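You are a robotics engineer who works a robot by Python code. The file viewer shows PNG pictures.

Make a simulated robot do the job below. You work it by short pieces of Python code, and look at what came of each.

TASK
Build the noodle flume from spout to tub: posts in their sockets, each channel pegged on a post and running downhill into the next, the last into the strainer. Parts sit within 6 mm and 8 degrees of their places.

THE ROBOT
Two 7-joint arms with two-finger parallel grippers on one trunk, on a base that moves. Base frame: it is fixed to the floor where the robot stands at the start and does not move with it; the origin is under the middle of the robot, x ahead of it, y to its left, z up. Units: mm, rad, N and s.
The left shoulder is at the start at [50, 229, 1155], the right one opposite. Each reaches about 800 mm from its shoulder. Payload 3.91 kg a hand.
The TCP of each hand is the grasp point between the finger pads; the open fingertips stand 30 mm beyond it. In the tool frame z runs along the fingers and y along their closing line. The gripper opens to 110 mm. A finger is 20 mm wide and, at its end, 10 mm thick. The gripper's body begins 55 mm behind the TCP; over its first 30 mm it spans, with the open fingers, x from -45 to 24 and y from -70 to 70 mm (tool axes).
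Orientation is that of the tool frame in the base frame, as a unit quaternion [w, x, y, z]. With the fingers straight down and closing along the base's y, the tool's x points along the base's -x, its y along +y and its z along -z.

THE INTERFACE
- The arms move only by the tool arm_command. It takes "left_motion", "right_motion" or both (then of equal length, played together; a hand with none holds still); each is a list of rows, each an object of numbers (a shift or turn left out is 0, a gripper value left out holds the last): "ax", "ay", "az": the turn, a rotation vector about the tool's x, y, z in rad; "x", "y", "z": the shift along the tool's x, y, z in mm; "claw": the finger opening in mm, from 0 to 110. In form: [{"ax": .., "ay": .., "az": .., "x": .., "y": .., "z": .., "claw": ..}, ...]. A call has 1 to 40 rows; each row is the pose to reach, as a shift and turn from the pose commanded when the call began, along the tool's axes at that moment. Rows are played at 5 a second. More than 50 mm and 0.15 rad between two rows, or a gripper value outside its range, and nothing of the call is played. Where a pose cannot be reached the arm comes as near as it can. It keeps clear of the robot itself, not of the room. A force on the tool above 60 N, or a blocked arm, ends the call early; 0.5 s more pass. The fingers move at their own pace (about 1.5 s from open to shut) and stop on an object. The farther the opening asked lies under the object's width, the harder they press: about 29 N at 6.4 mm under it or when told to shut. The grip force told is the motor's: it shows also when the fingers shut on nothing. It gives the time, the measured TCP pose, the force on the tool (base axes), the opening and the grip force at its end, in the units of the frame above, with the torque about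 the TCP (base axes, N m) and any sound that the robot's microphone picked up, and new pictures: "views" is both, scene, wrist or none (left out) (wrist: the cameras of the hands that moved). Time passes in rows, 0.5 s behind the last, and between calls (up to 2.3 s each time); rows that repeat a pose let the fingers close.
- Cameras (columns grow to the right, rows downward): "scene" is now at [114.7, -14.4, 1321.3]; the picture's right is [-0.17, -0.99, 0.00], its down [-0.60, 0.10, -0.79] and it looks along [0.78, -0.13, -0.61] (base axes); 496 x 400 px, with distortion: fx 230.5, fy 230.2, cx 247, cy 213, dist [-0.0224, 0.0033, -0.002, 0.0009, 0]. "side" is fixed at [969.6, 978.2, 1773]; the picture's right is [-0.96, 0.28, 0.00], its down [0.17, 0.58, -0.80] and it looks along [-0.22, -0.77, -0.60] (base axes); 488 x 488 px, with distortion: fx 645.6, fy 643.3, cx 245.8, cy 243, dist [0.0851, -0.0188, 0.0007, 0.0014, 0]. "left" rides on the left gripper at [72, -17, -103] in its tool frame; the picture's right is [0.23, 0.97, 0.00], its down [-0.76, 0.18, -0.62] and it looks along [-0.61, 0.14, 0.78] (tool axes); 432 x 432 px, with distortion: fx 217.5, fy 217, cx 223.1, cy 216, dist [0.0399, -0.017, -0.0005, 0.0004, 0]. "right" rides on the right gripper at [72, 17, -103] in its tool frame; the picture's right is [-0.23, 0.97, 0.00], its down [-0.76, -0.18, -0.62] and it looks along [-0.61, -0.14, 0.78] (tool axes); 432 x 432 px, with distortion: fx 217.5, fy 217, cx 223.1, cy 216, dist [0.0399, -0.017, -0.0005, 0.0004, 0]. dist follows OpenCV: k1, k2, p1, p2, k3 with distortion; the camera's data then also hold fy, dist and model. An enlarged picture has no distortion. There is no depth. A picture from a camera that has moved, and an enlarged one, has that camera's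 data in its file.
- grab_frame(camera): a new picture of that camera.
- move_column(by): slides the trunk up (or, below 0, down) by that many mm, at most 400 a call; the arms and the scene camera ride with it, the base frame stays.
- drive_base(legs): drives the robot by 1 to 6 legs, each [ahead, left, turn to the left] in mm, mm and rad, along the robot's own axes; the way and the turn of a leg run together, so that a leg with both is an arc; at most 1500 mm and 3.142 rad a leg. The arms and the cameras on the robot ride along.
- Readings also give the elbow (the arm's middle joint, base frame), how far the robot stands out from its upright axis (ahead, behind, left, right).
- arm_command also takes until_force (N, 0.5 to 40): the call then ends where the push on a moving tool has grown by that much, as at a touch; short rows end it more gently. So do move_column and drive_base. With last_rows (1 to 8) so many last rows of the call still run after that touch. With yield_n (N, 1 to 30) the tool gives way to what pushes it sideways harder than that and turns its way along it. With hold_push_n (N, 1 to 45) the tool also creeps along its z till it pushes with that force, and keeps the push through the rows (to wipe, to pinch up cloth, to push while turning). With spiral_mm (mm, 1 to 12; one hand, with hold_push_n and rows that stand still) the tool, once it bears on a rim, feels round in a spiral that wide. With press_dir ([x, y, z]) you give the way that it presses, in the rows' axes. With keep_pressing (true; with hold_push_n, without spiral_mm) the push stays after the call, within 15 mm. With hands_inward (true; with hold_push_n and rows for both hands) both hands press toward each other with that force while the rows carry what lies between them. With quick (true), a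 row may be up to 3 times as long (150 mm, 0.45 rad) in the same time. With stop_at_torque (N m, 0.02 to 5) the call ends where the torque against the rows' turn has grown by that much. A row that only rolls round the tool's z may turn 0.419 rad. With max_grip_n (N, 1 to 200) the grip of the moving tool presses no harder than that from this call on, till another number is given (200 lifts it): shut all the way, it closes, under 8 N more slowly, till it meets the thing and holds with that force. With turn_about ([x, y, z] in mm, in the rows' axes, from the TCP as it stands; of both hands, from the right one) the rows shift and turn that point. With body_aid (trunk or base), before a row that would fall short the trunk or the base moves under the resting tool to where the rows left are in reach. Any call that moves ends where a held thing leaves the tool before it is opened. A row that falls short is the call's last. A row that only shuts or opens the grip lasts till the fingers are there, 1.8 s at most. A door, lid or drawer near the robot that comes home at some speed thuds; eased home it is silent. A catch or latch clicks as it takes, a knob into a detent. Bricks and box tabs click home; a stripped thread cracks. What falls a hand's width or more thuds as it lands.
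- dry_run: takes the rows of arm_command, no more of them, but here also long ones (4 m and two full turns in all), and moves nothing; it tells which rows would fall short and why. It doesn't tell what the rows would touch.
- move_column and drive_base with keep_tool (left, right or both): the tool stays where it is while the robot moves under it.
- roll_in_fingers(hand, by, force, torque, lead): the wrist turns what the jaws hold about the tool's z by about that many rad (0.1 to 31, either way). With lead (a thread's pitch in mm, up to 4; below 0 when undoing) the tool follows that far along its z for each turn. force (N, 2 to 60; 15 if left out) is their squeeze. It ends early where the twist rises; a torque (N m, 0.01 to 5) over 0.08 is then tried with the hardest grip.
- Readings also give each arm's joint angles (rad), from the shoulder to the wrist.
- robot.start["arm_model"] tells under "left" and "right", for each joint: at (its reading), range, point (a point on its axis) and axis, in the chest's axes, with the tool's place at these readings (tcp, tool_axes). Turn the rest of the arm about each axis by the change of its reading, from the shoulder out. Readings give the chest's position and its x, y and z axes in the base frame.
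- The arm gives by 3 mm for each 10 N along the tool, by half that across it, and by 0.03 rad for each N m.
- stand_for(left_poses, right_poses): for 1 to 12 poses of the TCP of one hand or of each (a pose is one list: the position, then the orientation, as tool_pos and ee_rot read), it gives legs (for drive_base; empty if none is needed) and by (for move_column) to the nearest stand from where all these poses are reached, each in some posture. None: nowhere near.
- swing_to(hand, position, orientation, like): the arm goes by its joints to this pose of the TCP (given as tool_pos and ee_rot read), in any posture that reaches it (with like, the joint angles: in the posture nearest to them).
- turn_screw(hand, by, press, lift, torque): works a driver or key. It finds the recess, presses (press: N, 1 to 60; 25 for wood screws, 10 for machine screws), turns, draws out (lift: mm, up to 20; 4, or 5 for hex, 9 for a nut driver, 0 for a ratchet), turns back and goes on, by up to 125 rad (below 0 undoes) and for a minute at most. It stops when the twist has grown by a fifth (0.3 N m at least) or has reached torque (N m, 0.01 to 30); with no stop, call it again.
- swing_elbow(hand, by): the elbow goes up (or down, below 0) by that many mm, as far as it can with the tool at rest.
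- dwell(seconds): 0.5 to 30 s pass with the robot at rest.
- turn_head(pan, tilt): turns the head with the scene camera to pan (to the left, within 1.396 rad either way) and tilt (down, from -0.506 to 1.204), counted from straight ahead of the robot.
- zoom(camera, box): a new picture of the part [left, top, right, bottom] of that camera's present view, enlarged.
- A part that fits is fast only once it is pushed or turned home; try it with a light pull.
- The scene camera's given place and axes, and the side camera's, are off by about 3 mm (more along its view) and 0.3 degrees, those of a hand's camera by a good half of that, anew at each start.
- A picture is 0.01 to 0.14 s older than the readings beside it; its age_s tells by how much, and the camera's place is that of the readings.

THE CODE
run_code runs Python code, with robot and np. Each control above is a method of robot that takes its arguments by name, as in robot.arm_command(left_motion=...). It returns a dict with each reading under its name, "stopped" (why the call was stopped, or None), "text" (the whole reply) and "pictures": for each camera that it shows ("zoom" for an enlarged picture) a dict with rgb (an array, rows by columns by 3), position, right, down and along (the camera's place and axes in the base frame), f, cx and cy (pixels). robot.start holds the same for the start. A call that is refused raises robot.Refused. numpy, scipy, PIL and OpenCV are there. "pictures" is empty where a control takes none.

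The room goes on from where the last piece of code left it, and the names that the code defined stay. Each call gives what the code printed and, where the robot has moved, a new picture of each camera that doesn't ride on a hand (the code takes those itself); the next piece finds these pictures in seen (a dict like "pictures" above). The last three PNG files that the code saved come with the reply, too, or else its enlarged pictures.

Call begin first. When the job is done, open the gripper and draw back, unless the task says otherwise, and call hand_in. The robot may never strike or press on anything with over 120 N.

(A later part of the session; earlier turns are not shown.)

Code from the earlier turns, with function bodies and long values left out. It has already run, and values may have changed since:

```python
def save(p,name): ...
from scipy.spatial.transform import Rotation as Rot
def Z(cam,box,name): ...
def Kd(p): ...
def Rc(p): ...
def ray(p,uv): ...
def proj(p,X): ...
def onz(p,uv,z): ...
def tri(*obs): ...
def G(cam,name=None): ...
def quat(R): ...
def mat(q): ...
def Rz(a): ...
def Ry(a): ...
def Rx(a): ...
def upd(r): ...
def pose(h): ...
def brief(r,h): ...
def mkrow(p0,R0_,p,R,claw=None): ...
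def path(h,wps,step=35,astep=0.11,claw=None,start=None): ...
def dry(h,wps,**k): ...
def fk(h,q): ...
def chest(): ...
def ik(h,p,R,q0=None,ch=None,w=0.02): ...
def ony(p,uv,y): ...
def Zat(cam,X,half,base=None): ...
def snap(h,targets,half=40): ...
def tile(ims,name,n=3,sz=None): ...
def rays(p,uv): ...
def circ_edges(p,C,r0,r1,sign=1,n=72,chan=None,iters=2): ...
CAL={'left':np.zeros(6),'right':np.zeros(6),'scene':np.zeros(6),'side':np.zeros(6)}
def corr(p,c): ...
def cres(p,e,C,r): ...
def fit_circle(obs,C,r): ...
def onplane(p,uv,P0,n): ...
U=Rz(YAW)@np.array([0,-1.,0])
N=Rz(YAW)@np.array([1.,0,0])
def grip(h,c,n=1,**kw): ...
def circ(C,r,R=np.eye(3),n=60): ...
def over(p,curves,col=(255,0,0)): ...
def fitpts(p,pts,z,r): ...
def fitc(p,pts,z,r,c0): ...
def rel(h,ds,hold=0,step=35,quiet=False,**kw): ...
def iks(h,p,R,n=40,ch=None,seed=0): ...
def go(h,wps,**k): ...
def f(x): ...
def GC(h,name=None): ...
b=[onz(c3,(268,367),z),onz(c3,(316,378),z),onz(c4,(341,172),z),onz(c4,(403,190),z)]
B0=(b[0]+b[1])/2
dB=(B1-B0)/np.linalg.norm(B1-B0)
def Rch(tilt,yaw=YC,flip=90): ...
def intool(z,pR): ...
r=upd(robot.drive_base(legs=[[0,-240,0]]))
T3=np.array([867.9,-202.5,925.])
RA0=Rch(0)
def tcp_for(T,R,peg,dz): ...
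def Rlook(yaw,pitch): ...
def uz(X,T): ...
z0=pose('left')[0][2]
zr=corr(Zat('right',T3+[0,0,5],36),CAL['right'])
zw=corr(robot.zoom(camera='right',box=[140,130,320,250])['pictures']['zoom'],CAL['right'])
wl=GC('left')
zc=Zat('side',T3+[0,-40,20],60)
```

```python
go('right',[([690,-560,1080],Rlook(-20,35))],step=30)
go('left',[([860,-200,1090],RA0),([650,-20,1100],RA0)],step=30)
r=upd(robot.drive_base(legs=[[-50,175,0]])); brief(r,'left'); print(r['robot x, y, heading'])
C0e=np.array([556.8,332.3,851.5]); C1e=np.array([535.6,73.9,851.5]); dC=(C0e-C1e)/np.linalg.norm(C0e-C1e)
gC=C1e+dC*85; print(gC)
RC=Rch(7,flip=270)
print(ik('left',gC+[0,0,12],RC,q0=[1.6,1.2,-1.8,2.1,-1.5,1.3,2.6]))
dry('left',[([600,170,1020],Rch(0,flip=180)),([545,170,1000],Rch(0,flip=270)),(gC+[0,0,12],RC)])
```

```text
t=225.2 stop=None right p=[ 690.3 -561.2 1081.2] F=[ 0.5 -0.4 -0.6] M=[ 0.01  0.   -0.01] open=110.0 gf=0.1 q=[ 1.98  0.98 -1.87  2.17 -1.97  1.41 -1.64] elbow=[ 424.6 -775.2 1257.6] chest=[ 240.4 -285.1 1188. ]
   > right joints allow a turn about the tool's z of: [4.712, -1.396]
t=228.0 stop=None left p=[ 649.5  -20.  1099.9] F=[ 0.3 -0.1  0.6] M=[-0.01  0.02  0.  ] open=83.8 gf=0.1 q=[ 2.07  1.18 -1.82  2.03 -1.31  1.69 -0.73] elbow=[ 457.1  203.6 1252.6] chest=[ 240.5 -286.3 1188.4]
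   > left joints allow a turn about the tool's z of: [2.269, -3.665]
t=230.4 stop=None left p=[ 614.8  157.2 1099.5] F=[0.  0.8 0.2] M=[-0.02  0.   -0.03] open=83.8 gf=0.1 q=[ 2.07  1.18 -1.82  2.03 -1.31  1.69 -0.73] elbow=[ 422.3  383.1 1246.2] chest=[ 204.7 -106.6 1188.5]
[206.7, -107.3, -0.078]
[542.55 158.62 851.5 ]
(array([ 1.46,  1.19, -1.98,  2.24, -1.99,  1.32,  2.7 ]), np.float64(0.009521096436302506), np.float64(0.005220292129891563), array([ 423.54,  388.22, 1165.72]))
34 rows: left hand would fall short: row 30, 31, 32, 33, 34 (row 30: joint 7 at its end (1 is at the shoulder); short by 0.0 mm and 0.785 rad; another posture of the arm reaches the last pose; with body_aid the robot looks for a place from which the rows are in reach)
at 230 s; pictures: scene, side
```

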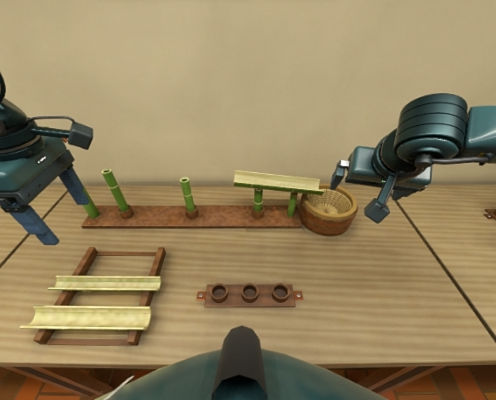

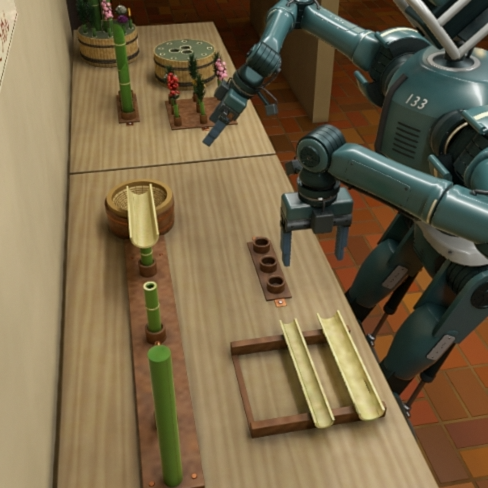

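```python
go('left',[([580,200,1020],Rch(0,flip=180))],hold=2,claw=100)
d1=corr(robot.zoom(camera='left',box=[40,0,400,250])['pictures']['zoom'],CAL['left'])
dry('left',[([545,170,1000],Rch(0,flip=270)),(gC+[0,0,12],RC)])
go('left',[([545,165,985],Rch(0,flip=270))],hold=2)
d2=corr(robot.zoom(camera='left',box=[130,0,330,230])['pictures']['zoom'],CAL['left'])
go('left',[([556,290,985],Rch(0,flip=270))],hold=2)
d3=corr(robot.zoom(camera='left',box=[130,0,330,230])['pictures']['zoom'],CAL['left'])
tile([d1['rgb'],d2['rgb'],d3['rgb']],'a.png')
```

```text
t=233.9 stop=None left p=[ 578.6  200.4 1020.6] F=[ 0.   0.5 -1.7] M=[-0.01  0.02  0.02] open=99.7 gf=0.0 q=[ 1.93  1.41 -1.9   2.18 -1.5   1.57  0.76] elbow=[ 363.6  411.1 1209. ] chest=[ 205.4 -107.7 1191.1]
   > left joints allow a turn about the tool's z of: [3.665, -2.094]
19 rows: every row is in reach
t=237.5 stop=None left p=[545.2 165.2 983.5] F=[ 0.1 -0.8  0.1] M=[ 0.03  0.   -0.05] open=99.7 gf=0.0 q=[ 1.84  1.39 -1.93  2.34 -1.6   1.47  2.51] elbow=[ 373.   409.8 1205.2] chest=[ 205.3 -107.6 1190.9]
   > left joints allow a turn about the tool's z of: [5.411, -0.349]
t=238.9 stop=None left p=[555.9 291.2 985.9] F=[-0.5 -0.3  0.1] M=[ 0.   -0.01  0.02] open=99.7 gf=0.1 q=[ 1.84  1.68 -1.84  2.13 -1.6   1.58  2.02] elbow=[ 287.8  428.3 1173. ] chest=[ 205.1 -107.5 1182.8]
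   > left joints allow a turn about the tool's z of: [4.887, -0.873]
at 239 s; pictures: scene, side, a.png
```

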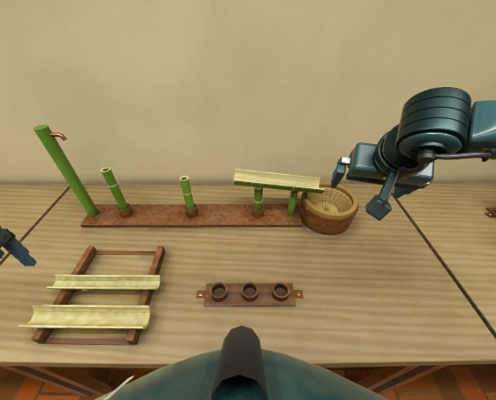

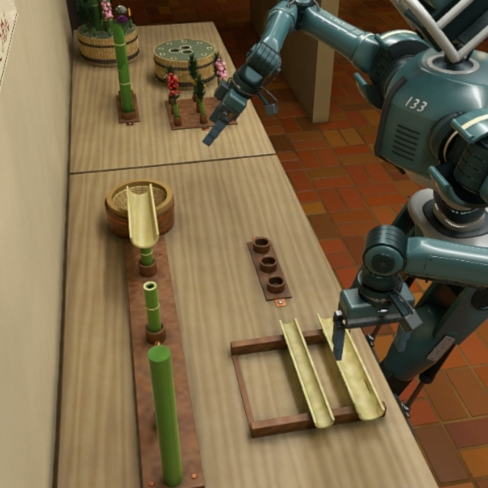

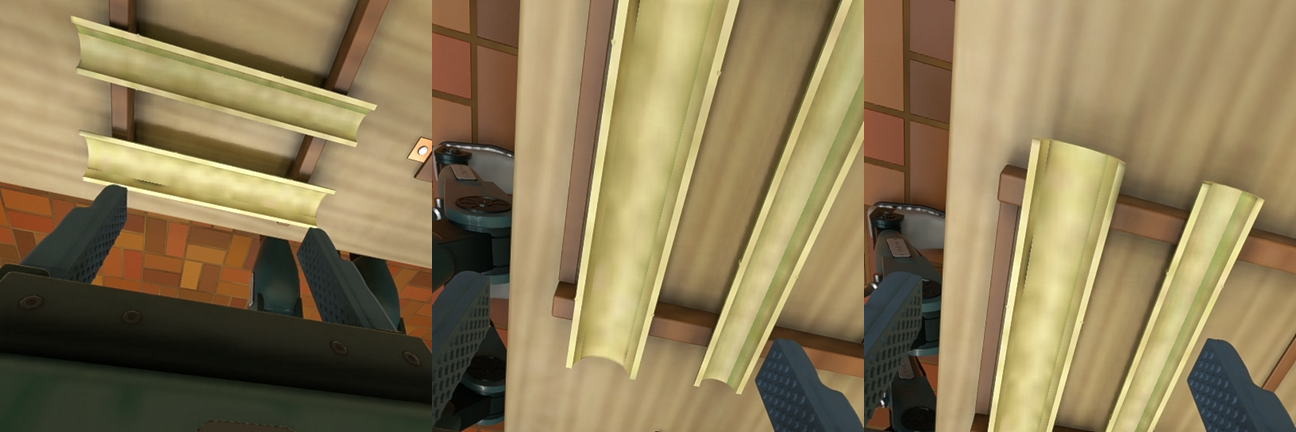

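```python
z=851.5
c=[onz(d2,(134,367),z),onz(d2,(203,379),z),onz(d3,(168,139),z),onz(d3,(262,163),z)]
C1e=(c[0]+c[1])/2; C0e=(c[2]+c[3])/2; dC=(C0e-C1e)/np.linalg.norm(C0e-C1e)
print(C1e,C0e,np.linalg.norm(c[0]-c[1]),np.linalg.norm(c[2]-c[3]),np.linalg.norm(C0e-C1e),np.degrees(np.arctan2(-dC[0],dC[1])))
gC=C1e+dC*85; RC=Rch(7,flip=270)
go('left',[(gC+[0,0,110],Rch(0,flip=270)),(gC+[0,0,10]-RC[:,2]*40,RC)],claw=68,step=25,hold=2)
w=GC('left'); zc=Zat('side',gC,60)
tile([over(w,[np.linspace(c[0],c[2],60),np.linspace(c[1],c[3],60)]),zc['rgb']],'a.png')
```

```text
[535.37  76.69 851.5 ] [556.07 333.18 851.5 ] 47.31454182793133 47.452072338738645 257.31889313552074 -4.612793577243422
t=241.1 stop=None left p=[541.4 155.6 901.9] F=[-0.1 -0.5 -0.3] M=[ 0.02 -0.01  0.04] open=68.1 gf=0.1 q=[ 1.59  1.24 -1.97  2.31 -1.89  1.39  2.69] elbow=[ 417.7  391.1 1179.4] chest=[ 204.3 -108.8 1186.4]
   > left joints allow a turn about the tool's z of: [5.76, -0.349]
at 241 s; pictures: scene, side, a.png
```

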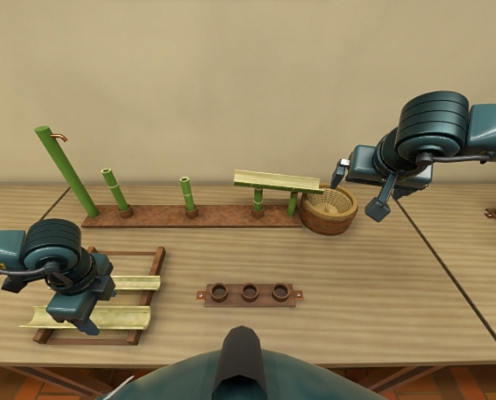

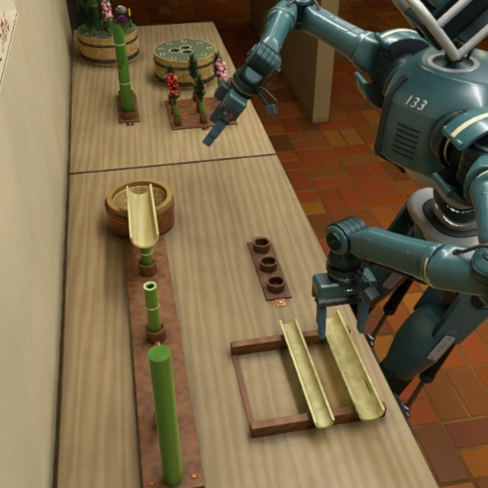

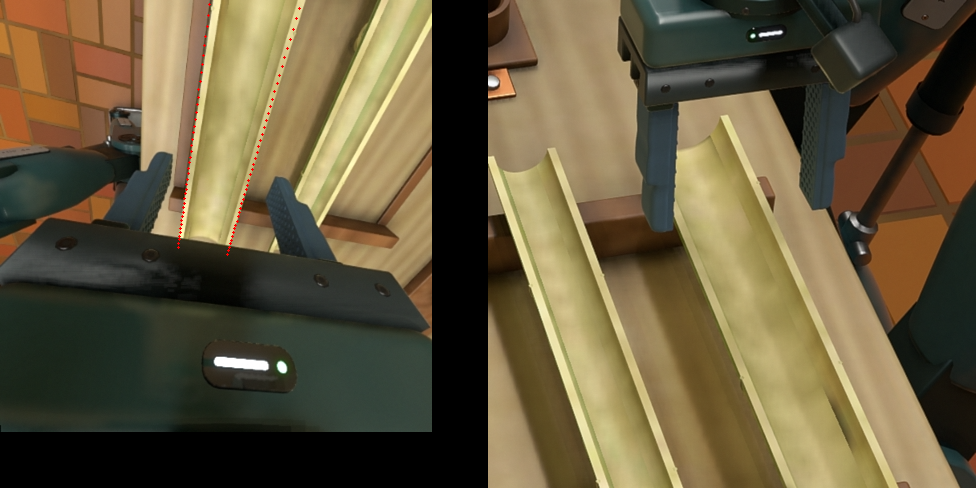

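```python
go('left',[(gC+N*0.5+[0,0,10],RC)],step=5,hold=1,until_force=4)
grip('left',53); grip('left',0); pg=pose('left'); wC0=GC('left')
rel('left',[[0,0,3],[0,0,8],[0,0,20],[0,0,60]],step=10,hold=1)
go('left',[([600,150,1020],Rch(0,flip=270))],step=15,hold=1)
wC1=GC('left'); p,R=pose('left'); zb=Zat('scene',p+[0,30,-20],80)
tile([wC0['rgb'],wC1['rgb'],zb['rgb']],'a.png')
```

```text
t=243.3 stop=None left p=[543.4 162.3 862. ] F=[-0.5 -1.   0.6] M=[ 0.   -0.02  0.  ] open=68.1 gf=0.1 q=[ 1.49  1.21 -2.01  2.25 -2.    1.3   2.7 ] elbow=[ 422.5  390.5 1166.9] chest=[ 204.5 -108.9 1186.4]
   > left joints allow a turn about the tool's z of: [5.76, -0.349]
t=243.9 stop=None left p=[543.4 162.3 861.9] F=[ 0.3  0.1 -0.2] M=[ 0.03 -0.02 -0.03] open=53.1 gf=0.1 q=[ 1.49  1.21 -2.01  2.25 -2.    1.3   2.7 ] elbow=[ 422.5  390.5 1166.9] chest=[ 204.5 -108.9 1186.4]
   > left joints allow a turn about the tool's z of: [5.76, -0.349]
t=244.9 stop=None left p=[543.5 162.3 861.9] F=[ 0.9 -0.3 -0.8] M=[ 0.    0.01 -0.01] open=49.5 gf=29.3 q=[ 1.49  1.21 -2.01  2.25 -2.    1.3   2.7 ] elbow=[ 422.5  390.5 1166.9] chest=[ 204.5 -108.9 1186.4]
   > left joints allow a turn about the tool's z of: [5.76, -0.349]
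t=246.9 stop=None left p=[543.3 161.3 922.1] F=[-0.3  0.5 -1. ] M=[-0.02  0.01  0.01] open=49.5 gf=29.0 q=[ 1.71  1.27 -2.    2.34 -1.82  1.44  2.66] elbow=[ 405.5  397.  1185.3] chest=[ 203.3 -107.7 1177.9]
   > left joints allow a turn about the tool's z of: [5.585, -0.349]
t=248.9 stop=None left p=[ 600.8  149.7 1019. ] F=[ 0.6  0.2 -0.6] M=[-0.01  0.02  0.02] open=49.5 gf=29.4 q=[ 1.86  1.22 -1.79  2.14 -1.46  1.56  2.47] elbow=[ 421.3  389.6 1210.5] chest=[ 203.3 -107.8 1177.9]
   > left joints allow a turn about the tool's z of: [5.411, -0.524]
at 249 s; pictures: scene, side, a.png
```

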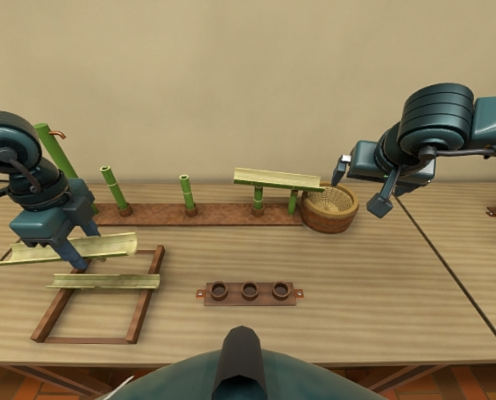

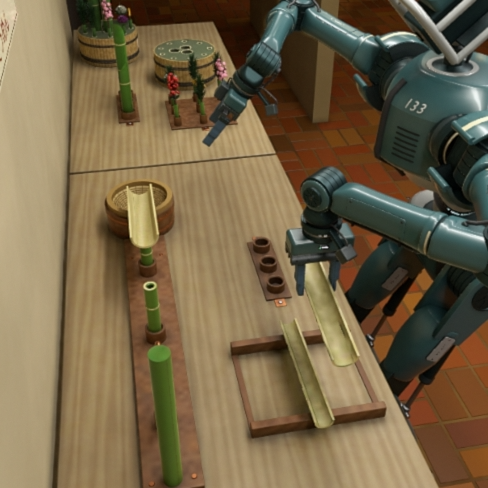

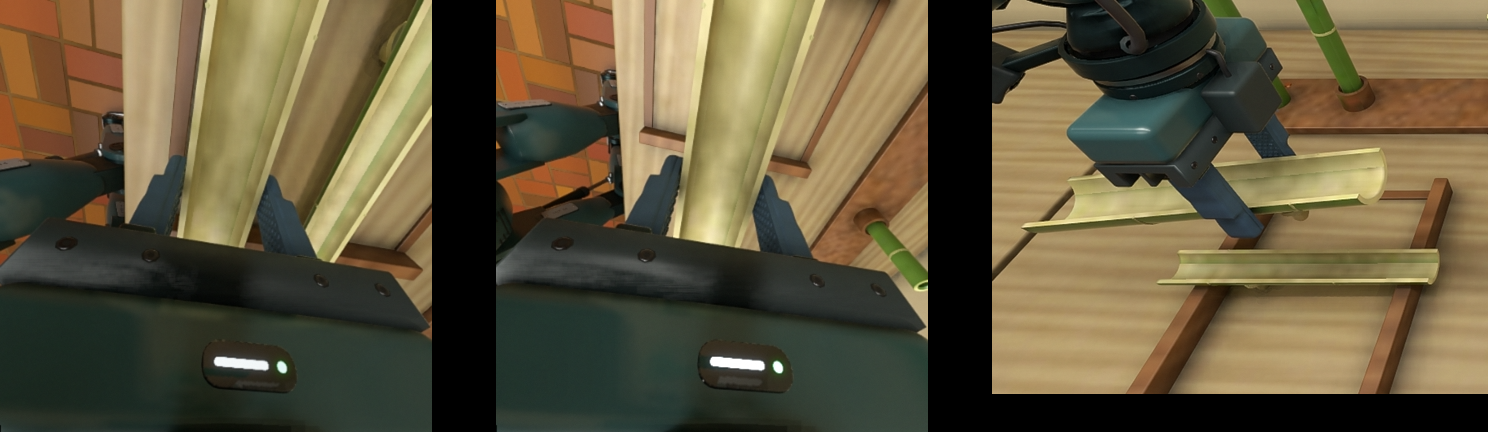

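```python
go('left',[([630,100,1070],Rch(0,flip=180))],astep=0.08)
go('left',[([660,70,1100],Rch(0,flip=90))],astep=0.08)
r=upd(robot.drive_base(legs=[[50,0,0]])); brief(r,'left'); print(r['robot x, y, heading'])
go('left',[([745,-60,1200],Rch(0))],step=25,hold=2)
p,R=pose('left'); h1=Zat('scene',p+[0,-40,-20],90); h2=Zat('scene',p+[0,10,-40],30)
fing=[p+R@np.array([x,y,30]) for x in np.linspace(-10,10,9) for y in (34,)]
tile([h1['rgb'],over(h2,[np.array(fing)])],'a.png')
```

```text
t=253.4 stop=None left p=[ 630.8  100.  1070.1] F=[ 1.   0.  -0.9] M=[ 0.04  0.03 -0.02] open=49.5 gf=28.6 q=[ 1.87  1.01 -1.67  1.99 -1.36  1.65  0.98] elbow=[ 472.6  351.3 1234. ] chest=[ 203.8 -107.4 1181. ]
   > left joints allow a turn about the tool's z of: [4.014, -2.094]
t=257.9 stop=None left p=[ 659.8   71.2 1100.5] F=[ 0.8  0.4 -0.4] M=[0.04 0.01 0.03] open=49.5 gf=29.1 q=[ 1.85  0.87 -1.57  1.83 -1.34  1.72 -0.58] elbow=[ 500.   322.1 1236.3] chest=[ 204.3 -107.1 1178.7]
   > left joints allow a turn about the tool's z of: [2.443, -3.665]
t=259.1 stop=None left p=[ 708.1   66.8 1100.6] F=[-0.3 -0.3 -0.3] M=[ 0.04 -0.02 -0.02] open=49.5 gf=28.8 q=[ 1.85  0.87 -1.57  1.83 -1.34  1.72 -0.58] elbow=[ 552.6  318.9 1237.3] chest=[ 255.1 -112.1 1178.1]
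[254.9, -109.8, -0.086]
t=261.3 stop=None left p=[ 746.1  -60.3 1199.9] F=[ 0.3  0.2 -1.1] M=[ 0.04  0.03 -0.02] open=49.5 gf=29.4 q=[ 2.02  0.39 -1.56  1.35 -1.2   1.82 -0.56] elbow=[ 594.2  187.6 1305.5] chest=[ 253.4 -110.9 1179.9]
   > left joints allow a turn about the tool's z of: [2.443, -4.014]
at 261 s; pictures: scene, side, a.png
```

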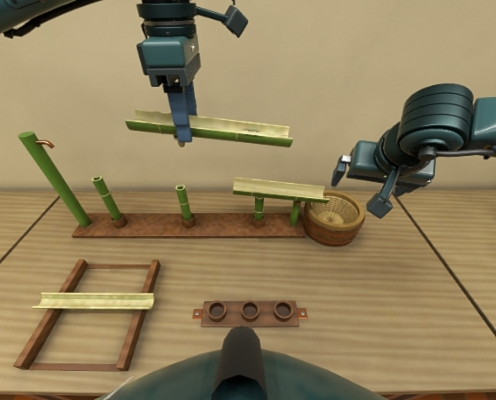

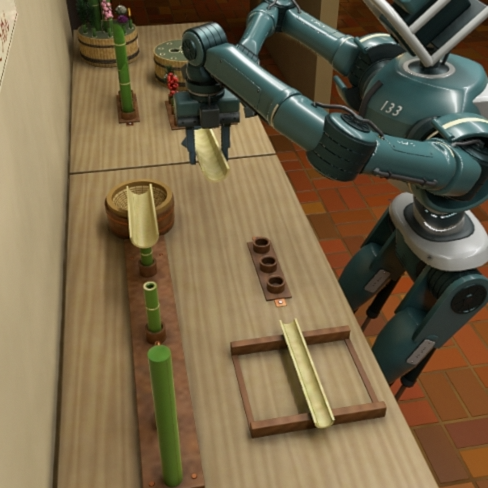

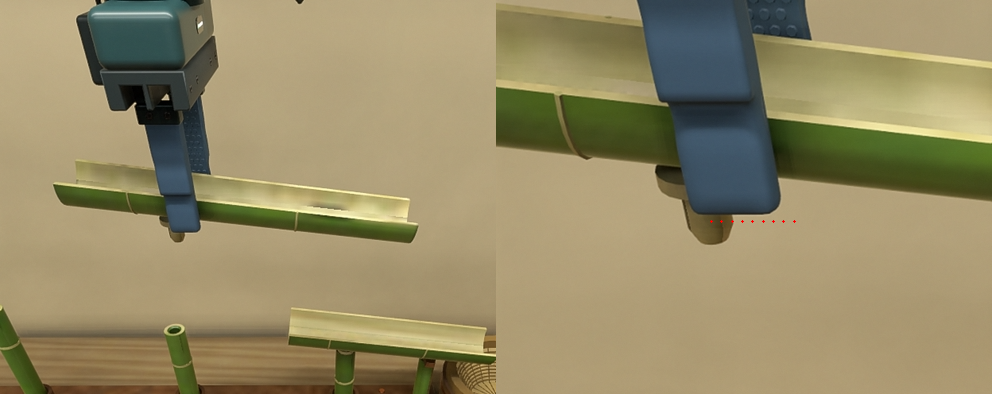

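```python
t=intool(h2,(p,R)); b_=np.array([738-496,214])-proj(t,[0,34,30])[0]; print(b_)
tipC=onplane(t,np.array([713-496,240])-b_,[0,0,0],[0,1,0]); print(tipC)
PEGC=np.array([tipC[0],0,tipC[2]])
T2=np.array([886.7,13.8,956.]); tg=tcp_for(T2,RA0,PEGC,0); print(tg)
dry('left',[(tg+[0,0,90],RA0),(tg+[0,0,-18],RA0)])
go('left',[(tg+[0,0,100],RA0),(tg+[0,0,40],RA0)],step=20,hold=1)
print(ik('right',[735,-35,985],Rlook(-3,55)))
dry('right',[([700,-250,1060],Rlook(-10,45)),([700,-80,1000],Rlook(-3,55)),([735,-35,985],Rlook(-3,55))])
```

```text
[-14.37  -6.96]
[-17.7    0.    54.26]
[ 885.16   -3.83 1010.26]
10 rows: every row is in reach
t=264.2 stop=None left p=[ 883.7   -2.9 1049.3] F=[ 0.2  0.8 -0.1] M=[ 0.04  0.   -0.02] open=49.5 gf=29.2 q=[ 1.72  0.28 -1.68  0.82 -1.42  1.62 -1.04] elbow=[ 627.5  155.1 1219.2] chest=[ 253.3 -110.8 1179.9]
   > left joints allow a turn about the tool's z of: [1.92, -4.014]
(array([ 1.66, -0.14, -1.92,  1.66, -2.45,  1.49, -1.18]), np.float64(0.02243068123588141), np.float64(0.007668407257442566), array([ 591.4 , -307.8 , 1200.46]))
13 rows: every row is in reach
at 264 s; pictures: scene, side
```

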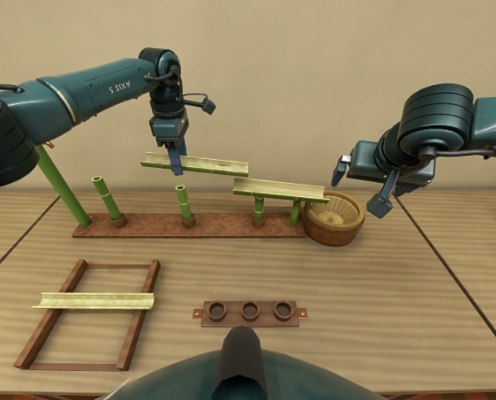

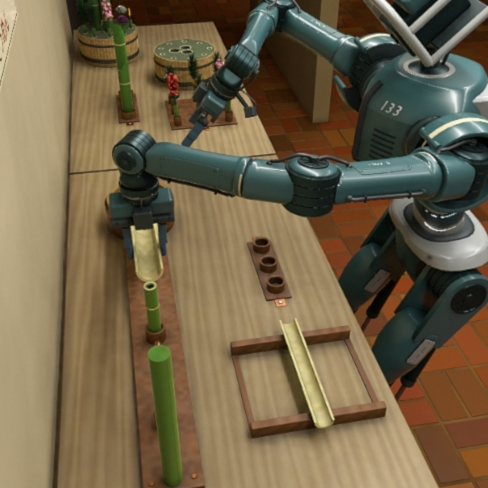

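```python
go('right',[([700,-250,1060],Rlook(-10,45)),([700,-80,1000],Rlook(-3,55)),([735,-35,985],Rlook(-3,55))],step=30,hold=2)
go('left',[(tg+[0,0,16],RA0)],step=6,hold=2,until_force=3)
w=GC('right'); zr=corr(Zat('right',T2+[0,0,12],40),CAL['right'])
p,R=pose('left'); tip=p+R@PEGC
zc=Zat('side',T2+[-8,-70,20],50)
tile([w['rgb'],over(zr,[circ(T2,13),circ(tip,3.7)]),zc['rgb']],'a.png'); print(tip)
```

```text
t=267.4 stop=None right p=[734.6 -34.6 986.2] F=[-0.4  0.7 -0.1] M=[-0.01  0.    0.  ] open=110.0 gf=0.1 q=[ 1.69 -0.15 -1.93  1.66 -2.42  1.48 -1.17] elbow=[ 591.5 -302.4 1205.8] chest=[ 253.9 -112.6 1176.8]
   > right joints allow a turn about the tool's z of: [4.538, -2.094]
t=269.2 stop=None left p=[ 887.1   -4.4 1026.3] F=[ 0.2  0.4 -0.5] M=[-0.01  0.03  0.03] open=49.5 gf=29.0 q=[ 1.69  0.28 -1.68  0.81 -1.43  1.59 -1.04] elbow=[ 630.3  155.2 1207.3] chest=[ 254.  -112.4 1176.8]
   > left joints allow a turn about the tool's z of: [1.92, -4.014]
[888.56  12.93 971.94]
at 269 s; pictures: scene, side, a.png
```

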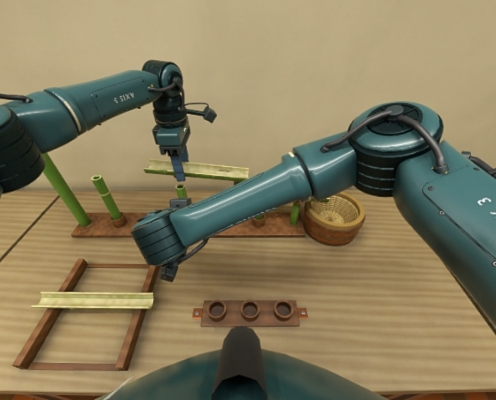

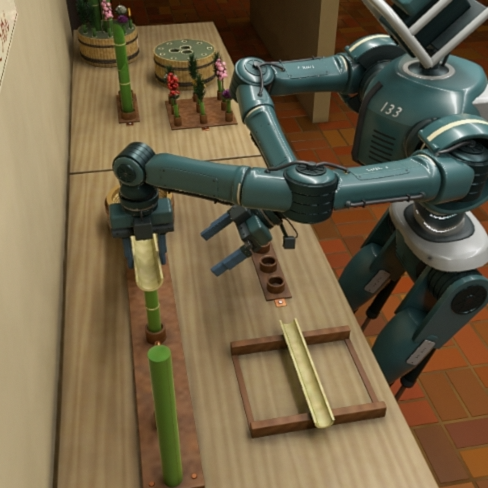

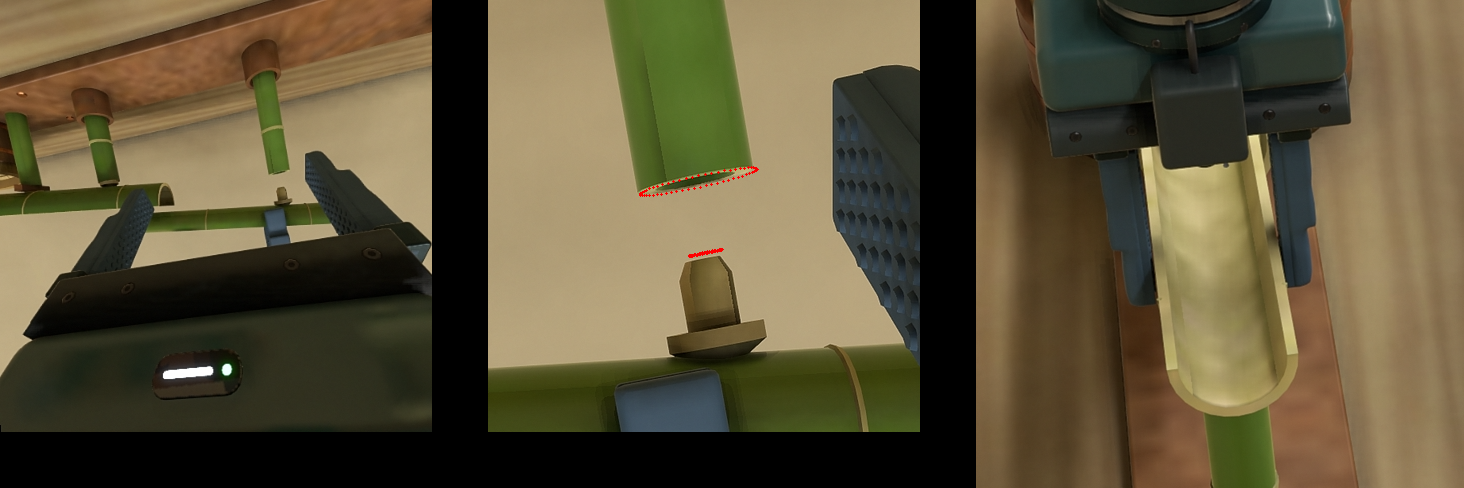

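```python
pt=onplane(zr,(208,181),T2,N); pk=onplane(zr,(217,259),T2,N); pb=onplane(zr,(227,327),T2,N)
print('post',uz(pt,T2),'tip',uz(pk,T2),'base',uz(pb,T2))
def nn(X,T): d=X-T; return np.array([d@N,d[2]])
E=p+R@np.array([-89,0,0])+[0,4,4]
e0=onplane(zc,(192,369),E,U); e1=onplane(zc,(322,354),E,U); print(nn(e0,T2),nn(e1,T2),nn((e0+e1)/2,T2))
print('post',nn(onplane(zc,(264,440),T2+[0,4,4],U),T2))
print(Rot.from_matrix(R@RA0.T).as_rotvec()*1000)
w=GC('left'); tw=intool(w,(p,R)); zl=corr(robot.zoom(camera='left',box=[160,0,340,240])['pictures']['zoom'],CAL['left']); 
ed=[np.array([p+R@np.array([x,y,9.7+x*np.tan(np.radians(7))]) for x in np.linspace(-60,90,60)]) for y in (-24.5,24.5)]
save(dict(rgb=over(zl,ed)),'a.png')
```

```text
post [ 0.3  -0.21] tip [ 1.3  17.46] base [ 1.71 33.05]
[21.88 77.74] [-25.24  77.18] [-1.68 77.46]
post [ -1.02 -22.23]
[-5.65  0.25  3.8 ]
at 269 s; pictures: a.png
```

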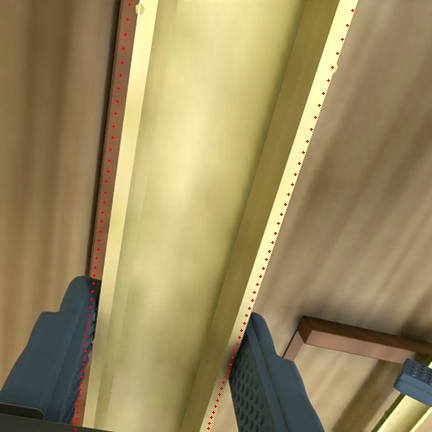

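```python
rel('left',[-U*1.0+N*0.2+[0,0,-8]],step=4,hold=1,until_force=4)
z0=pose('left')[0][2]
rel('left',[[0,0,-33]],step=1.5,until_force=4)
print(pose('left')[0][2]-z0)
zw=corr(robot.zoom(camera='right',box=[70,130,310,270])['pictures']['zoom'],CAL['right'])
zr=corr(Zat('right',T2+[0,0,5],36),CAL['right'])
zc=Zat('side',T2+[-8,-70,20],50)
tile([zw['rgb'],zr['rgb'],zc['rgb']],'a.png')
```

```text
t=270.4 stop=None left p=[ 885.7   -2.6 1019. ] F=[ 0.2  0.4 -0.4] M=[ 0.   -0.04 -0.02] open=49.5 gf=28.8 q=[ 1.7   0.28 -1.74  0.82 -1.39  1.56 -1.04] elbow=[ 629.9  154.7 1205.4] chest=[ 253.6 -111.2 1172.9]
   > left joints allow a turn about the tool's z of: [1.92, -4.014]
t=274.9 stop=stopped in row 20 (left hand): the force on the tool changed by as much as was asked; the commanded pose now lies on the row's line, as far along as the tool got left p=[884.7  -2.  992.5] F=[0.2 0.9 0.6] M=[ 0.01  0.05 -0.01] open=49.5 gf=29.9 q=[ 1.66  0.29 -1.74  0.83 -1.41  1.51 -1.03] elbow=[ 628.8  155.4 1195.8] chest=[ 253.5 -111.1 1172.9]
   > left joints allow a turn about the tool's z of: [1.92, -4.014]
   > stopped in row 20 (left hand): the force on the tool changed by as much as was asked; the commanded pose now lies on the row's line, as far along as the tool got
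-26.5
at 275 s; pictures: scene, side, a.png
```

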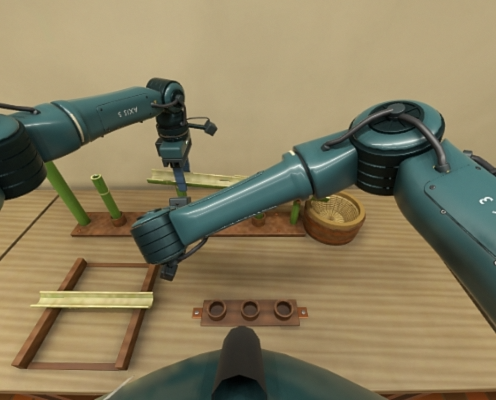

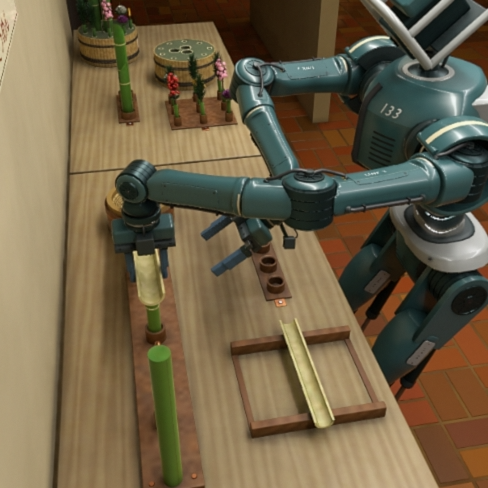

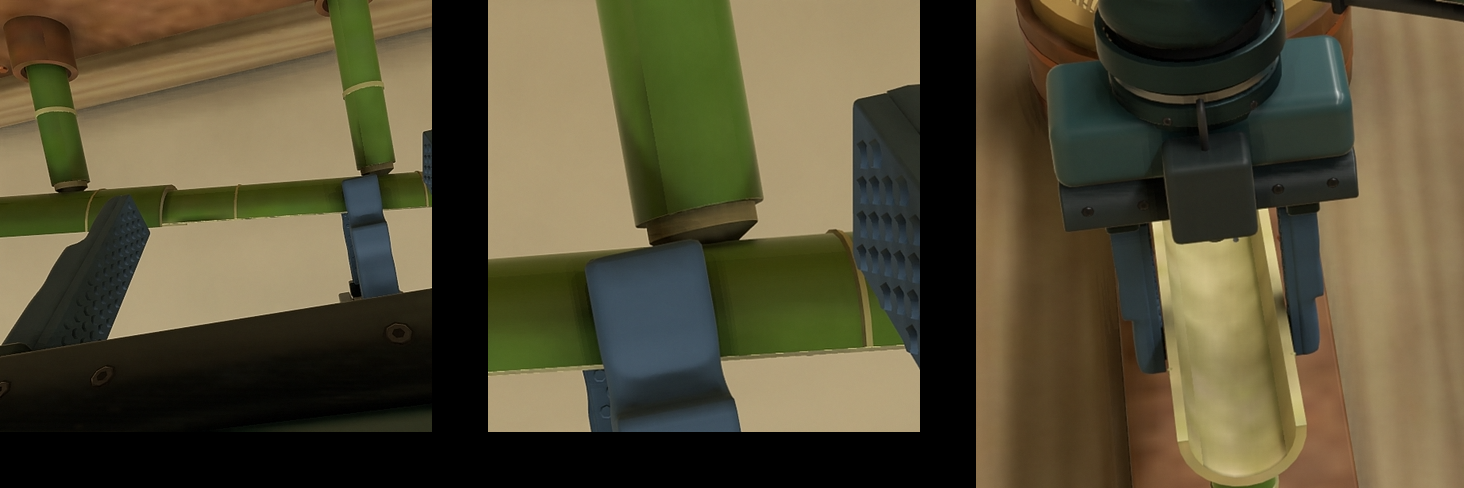

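```python
grip('left',54); grip('left',74)
rel('left',[[0,0,15],[0,0,80]],step=10,hold=1)
zw=corr(robot.zoom(camera='right',box=[70,130,310,270])['pictures']['zoom'],CAL['right'])
go('right',[([690,-80,1000],Rlook(-3,55)),([700,-250,1060],Rlook(-10,45)),([700,-400,1085],Rlook(-20,35))],step=30)
go('left',[([865,-90,1085],RA0)],hold=2,claw=90)
wl=corr(robot.zoom(camera='left',box=[130,0,350,230])['pictures']['zoom'],CAL['left'])
zb=Zat('scene',[875,-130,950],90)
tile([zw['rgb'],wl['rgb'],zb['rgb']],'a.png')
```

```text
t=275.5 stop=None left p=[884.7  -2.  992.4] F=[-0.2  0.4  0.2] M=[0.   0.03 0.01] open=54.2 gf=0.0 q=[ 1.66  0.29 -1.74  0.83 -1.41  1.51 -1.03] elbow=[ 628.8  155.4 1195.8] chest=[ 253.5 -111.1 1173. ]
   > left joints allow a turn about the tool's z of: [1.92, -4.014]
t=276.3 stop=None left p=[884.7  -1.9 992.4] F=[0.4 0.2 0.3] M=[ 0.02 -0.01  0.01] open=74.1 gf=0.1 q=[ 1.66  0.29 -1.74  0.83 -1.41  1.51 -1.03] elbow=[ 628.8  155.4 1195.8] chest=[ 253.5 -111.1 1173. ]
   > left joints allow a turn about the tool's z of: [1.92, -4.014]
t=278.5 stop=None left p=[ 885.8   -2.8 1071.9] F=[ 0.   0.2 -0.1] M=[0. 0. 0.] open=74.1 gf=0.0 q=[ 1.78  0.26 -1.7   0.77 -1.37  1.66 -1.06] elbow=[ 625.2  151.4 1232.1] chest=[ 253.5 -111.1 1173. ]
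   > left joints allow a turn about the tool's z of: [1.92, -4.014]
t=282.1 stop=None right p=[ 698.5 -398.3 1085.8] F=[ 0.2  0.1 -0.1] M=[ 0.04 -0.02  0.01] open=110.0 gf=0.1 q=[ 2.01  1.01 -1.83  2.17 -1.92  1.44 -1.71] elbow=[ 427.7 -612.5 1246.4] chest=[ 253.5 -111.  1173. ]
   > right joints allow a turn about the tool's z of: [4.712, -1.222]
t=283.4 stop=None left p=[ 866.   -89.7 1086.2] F=[ 0.2 -0.9  0.3] M=[ 0.03  0.02 -0.03] open=90.4 gf=0.0 q=[ 1.79  0.07 -1.68  0.68 -1.36  1.68 -0.95] elbow=[ 623.4   87.4 1239.6] chest=[ 253.5 -111.3 1173. ]
   > left joints allow a turn about the tool's z of: [1.92, -4.014]
at 283 s; pictures: scene, side, a.png
```

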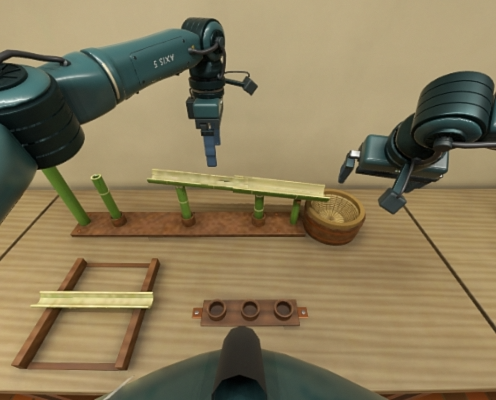

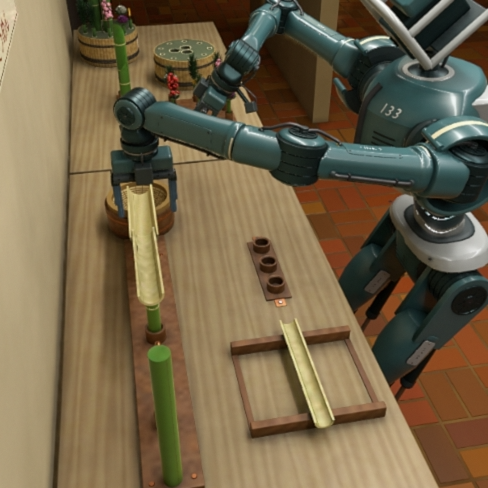

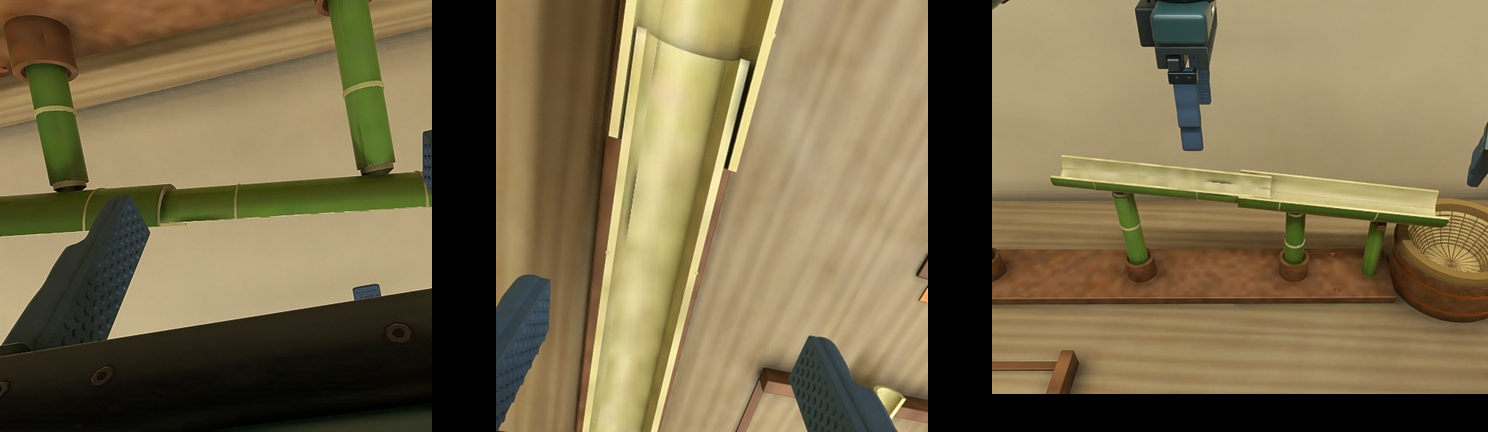

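```python
go('left',[([760,20,1100],RA0),([640,225,1040],RA0),([636,235,985],RA0)],step=30,hold=2)
e1=corr(robot.zoom(camera='left',box=[130,0,330,230])['pictures']['zoom'],CAL['left'])
go('left',[([625,110,985],RA0)],hold=2)
e2=corr(robot.zoom(camera='left',box=[130,0,330,230])['pictures']['zoom'],CAL['left'])
ed=[np.linspace(b[0],b[2],60),np.linspace(b[1],b[3],60)]
tile([over(e1,ed),over(e2,ed)],'a.png')
```

```text
t=287.2 stop=None left p=[635.3 234.3 983.4] F=[0.2 0.9 0.3] M=[-0.02  0.01 -0.01] open=90.4 gf=0.2 q=[ 1.72  1.49 -1.74  2.12 -1.57  1.55 -0.95] elbow=[ 394.5  414.7 1177.6] chest=[ 253.7 -112.1 1175.9]
   > left joints allow a turn about the tool's z of: [1.92, -3.84]
t=288.6 stop=None left p=[626.4 110.5 986.5] F=[ 0.1 -0.6  0. ] M=[ 0.02  0.   -0.01] open=90.4 gf=0.0 q=[ 1.7   1.17 -1.74  2.24 -1.57  1.49 -0.5 ] elbow=[ 487.6  378.8 1195.7] chest=[ 253.9 -112.1 1183. ]
   > left joints allow a turn about the tool's z of: [2.443, -3.491]
at 289 s; pictures: scene, side, a.png
```

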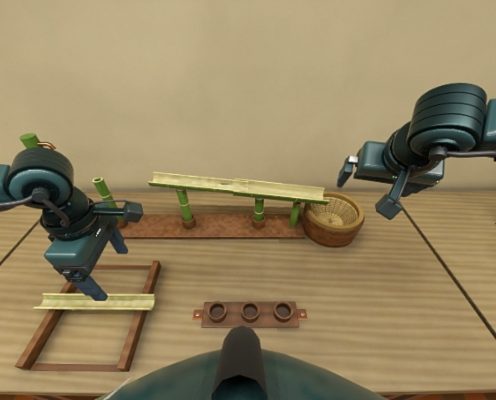

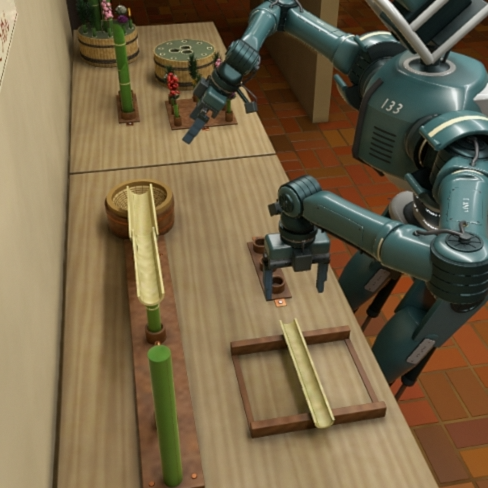

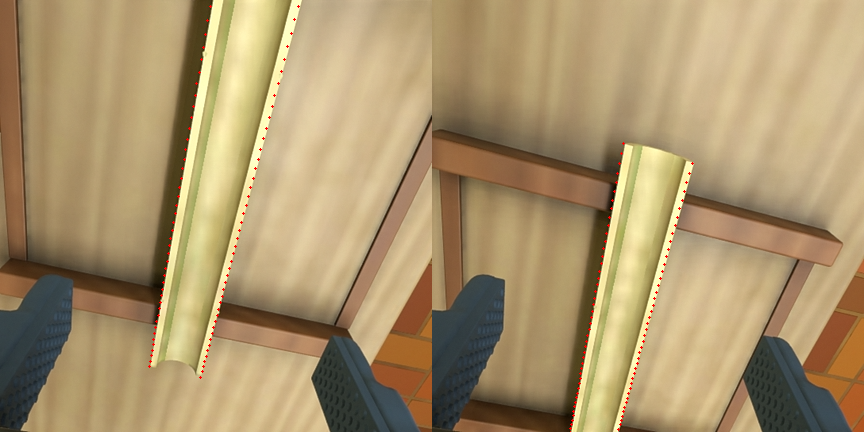

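```python
gB=B0+dB*90; RB=Rch(-7)
go('left',[(gB+[0,0,110],RA0),(gB+[0,0,13]-RB[:,2]*40,RB)],claw=58,step=25,hold=2)
w=GC('left'); zz_=corr(robot.zoom(camera='left',box=[130,0,330,230])['pictures']['zoom'],CAL['left'])
save(dict(rgb=over(zz_,ed)),'a.png')
```

```text
t=290.9 stop=None left p=[634.2 240.3 898.1] F=[-0.3 -0.5 -0.2] M=[-0.03 -0.01  0.04] open=58.2 gf=0.2 q=[ 1.49  1.49 -1.81  2.   -1.6   1.23 -1.07] elbow=[ 394.4  415.8 1172. ] chest=[ 254.  -112.3 1183. ]
   > left joints allow a turn about the tool's z of: [1.92, -4.014]
at 291 s; pictures: scene, side, a.png
```

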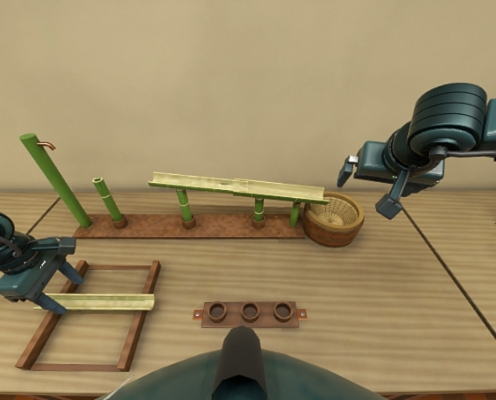

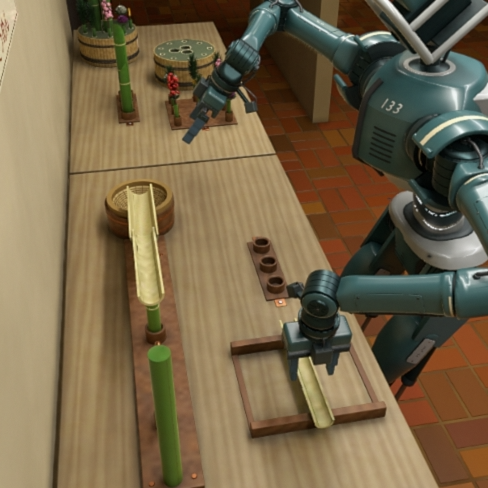

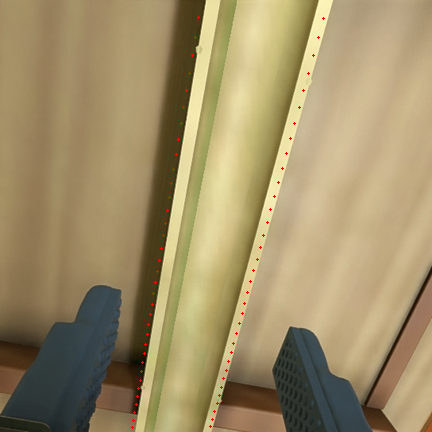

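```python
go('left',[(gB-N*1.3+[0,0,13],RB)],step=5,hold=1,until_force=4)
grip('left',41); grip('left',0); pg=pose('left'); wB0=GC('left')
rel('left',[[0,0,3],[0,0,8],[0,0,20],[0,0,60]],step=10,hold=1)
go('left',[([660,150,1050],Rch(0))],step=20,hold=1)
wB1=GC('left')
go('left',[([745,-60,1200],Rch(0))],step=25,hold=2)
p,R=pose('left'); h1=Zat('scene',p+[0,-40,-20],90); h2=Zat('scene',p+[0,10,-40],30)
fing=[p+R@np.array([x,y,30]) for x in np.linspace(-10,10,9) for y in (28,)]
tile([wB0['rgb'],wB1['rgb'],h1['rgb'],over(h2,[np.array(fing)])],'a.png',2)
```

```text
t=293.1 stop=None left p=[634.9 236.8 857.7] F=[ 0.9 -0.3  0.1] M=[ 0.02  0.04 -0.01] open=58.2 gf=0.0 q=[ 1.4   1.45 -1.85  1.96 -1.65  1.1  -1.06] elbow=[ 403.3  412.  1169.4] chest=[ 253.9 -112.3 1183. ]
   > left joints allow a turn about the tool's z of: [1.92, -4.014]
t=293.7 stop=None left p=[634.9 236.8 857.6] F=[0.3 0.4 0. ] M=[ 0.    0.01 -0.02] open=41.4 gf=0.1 q=[ 1.4   1.45 -1.85  1.96 -1.65  1.1  -1.06] elbow=[ 403.3  412.  1169.4] chest=[ 254.  -112.3 1183. ]
   > left joints allow a turn about the tool's z of: [1.92, -4.014]
t=294.3 stop=None left p=[634.9 236.9 857.7] F=[ 0.7  0.3 -0.5] M=[-0.02 -0.02 -0.03] open=36.8 gf=28.8 q=[ 1.4   1.45 -1.85  1.96 -1.65  1.1  -1.06] elbow=[ 403.3  412.  1169.4] chest=[ 254.  -112.3 1183. ]
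   > left joints allow a turn about the tool's z of: [1.92, -4.014]
t=296.4 stop=None left p=[635.9 236.5 919.4] F=[-0.2 -0.5 -1.2] M=[ 0.02 -0.01  0.  ] open=36.8 gf=29.6 q=[ 1.49  1.51 -1.74  2.03 -1.58  1.28 -1.06] elbow=[ 387.2  416.  1177.2] chest=[ 254.2 -112.2 1183. ]
   > left joints allow a turn about the tool's z of: [1.92, -4.014]
t=298.7 stop=None left p=[ 659.6  148.9 1048.2] F=[ 0.4 -0.7 -0.2] M=[ 0.04 -0.01  0.  ] open=36.8 gf=29.0 q=[ 1.83  1.21 -1.68  2.08 -1.42  1.65 -0.7 ] elbow=[ 471.6  381.4 1211.2] chest=[ 253.8 -111.4 1182.2]
   > left joints allow a turn about the tool's z of: [2.269, -3.665]
t=301.4 stop=None left p=[ 744.1  -59.3 1199.9] F=[-0.4  1.   0.4] M=[ 0.01  0.03 -0.01] open=36.8 gf=29.3 q=[ 2.02  0.39 -1.58  1.36 -1.19  1.82 -0.56] elbow=[ 596.5  188.8 1313.8] chest=[ 253.8 -111.2 1182.6]
   > left joints allow a turn about the tool's z of: [2.443, -4.014]
at 301 s; pictures: scene, side, a.png
```

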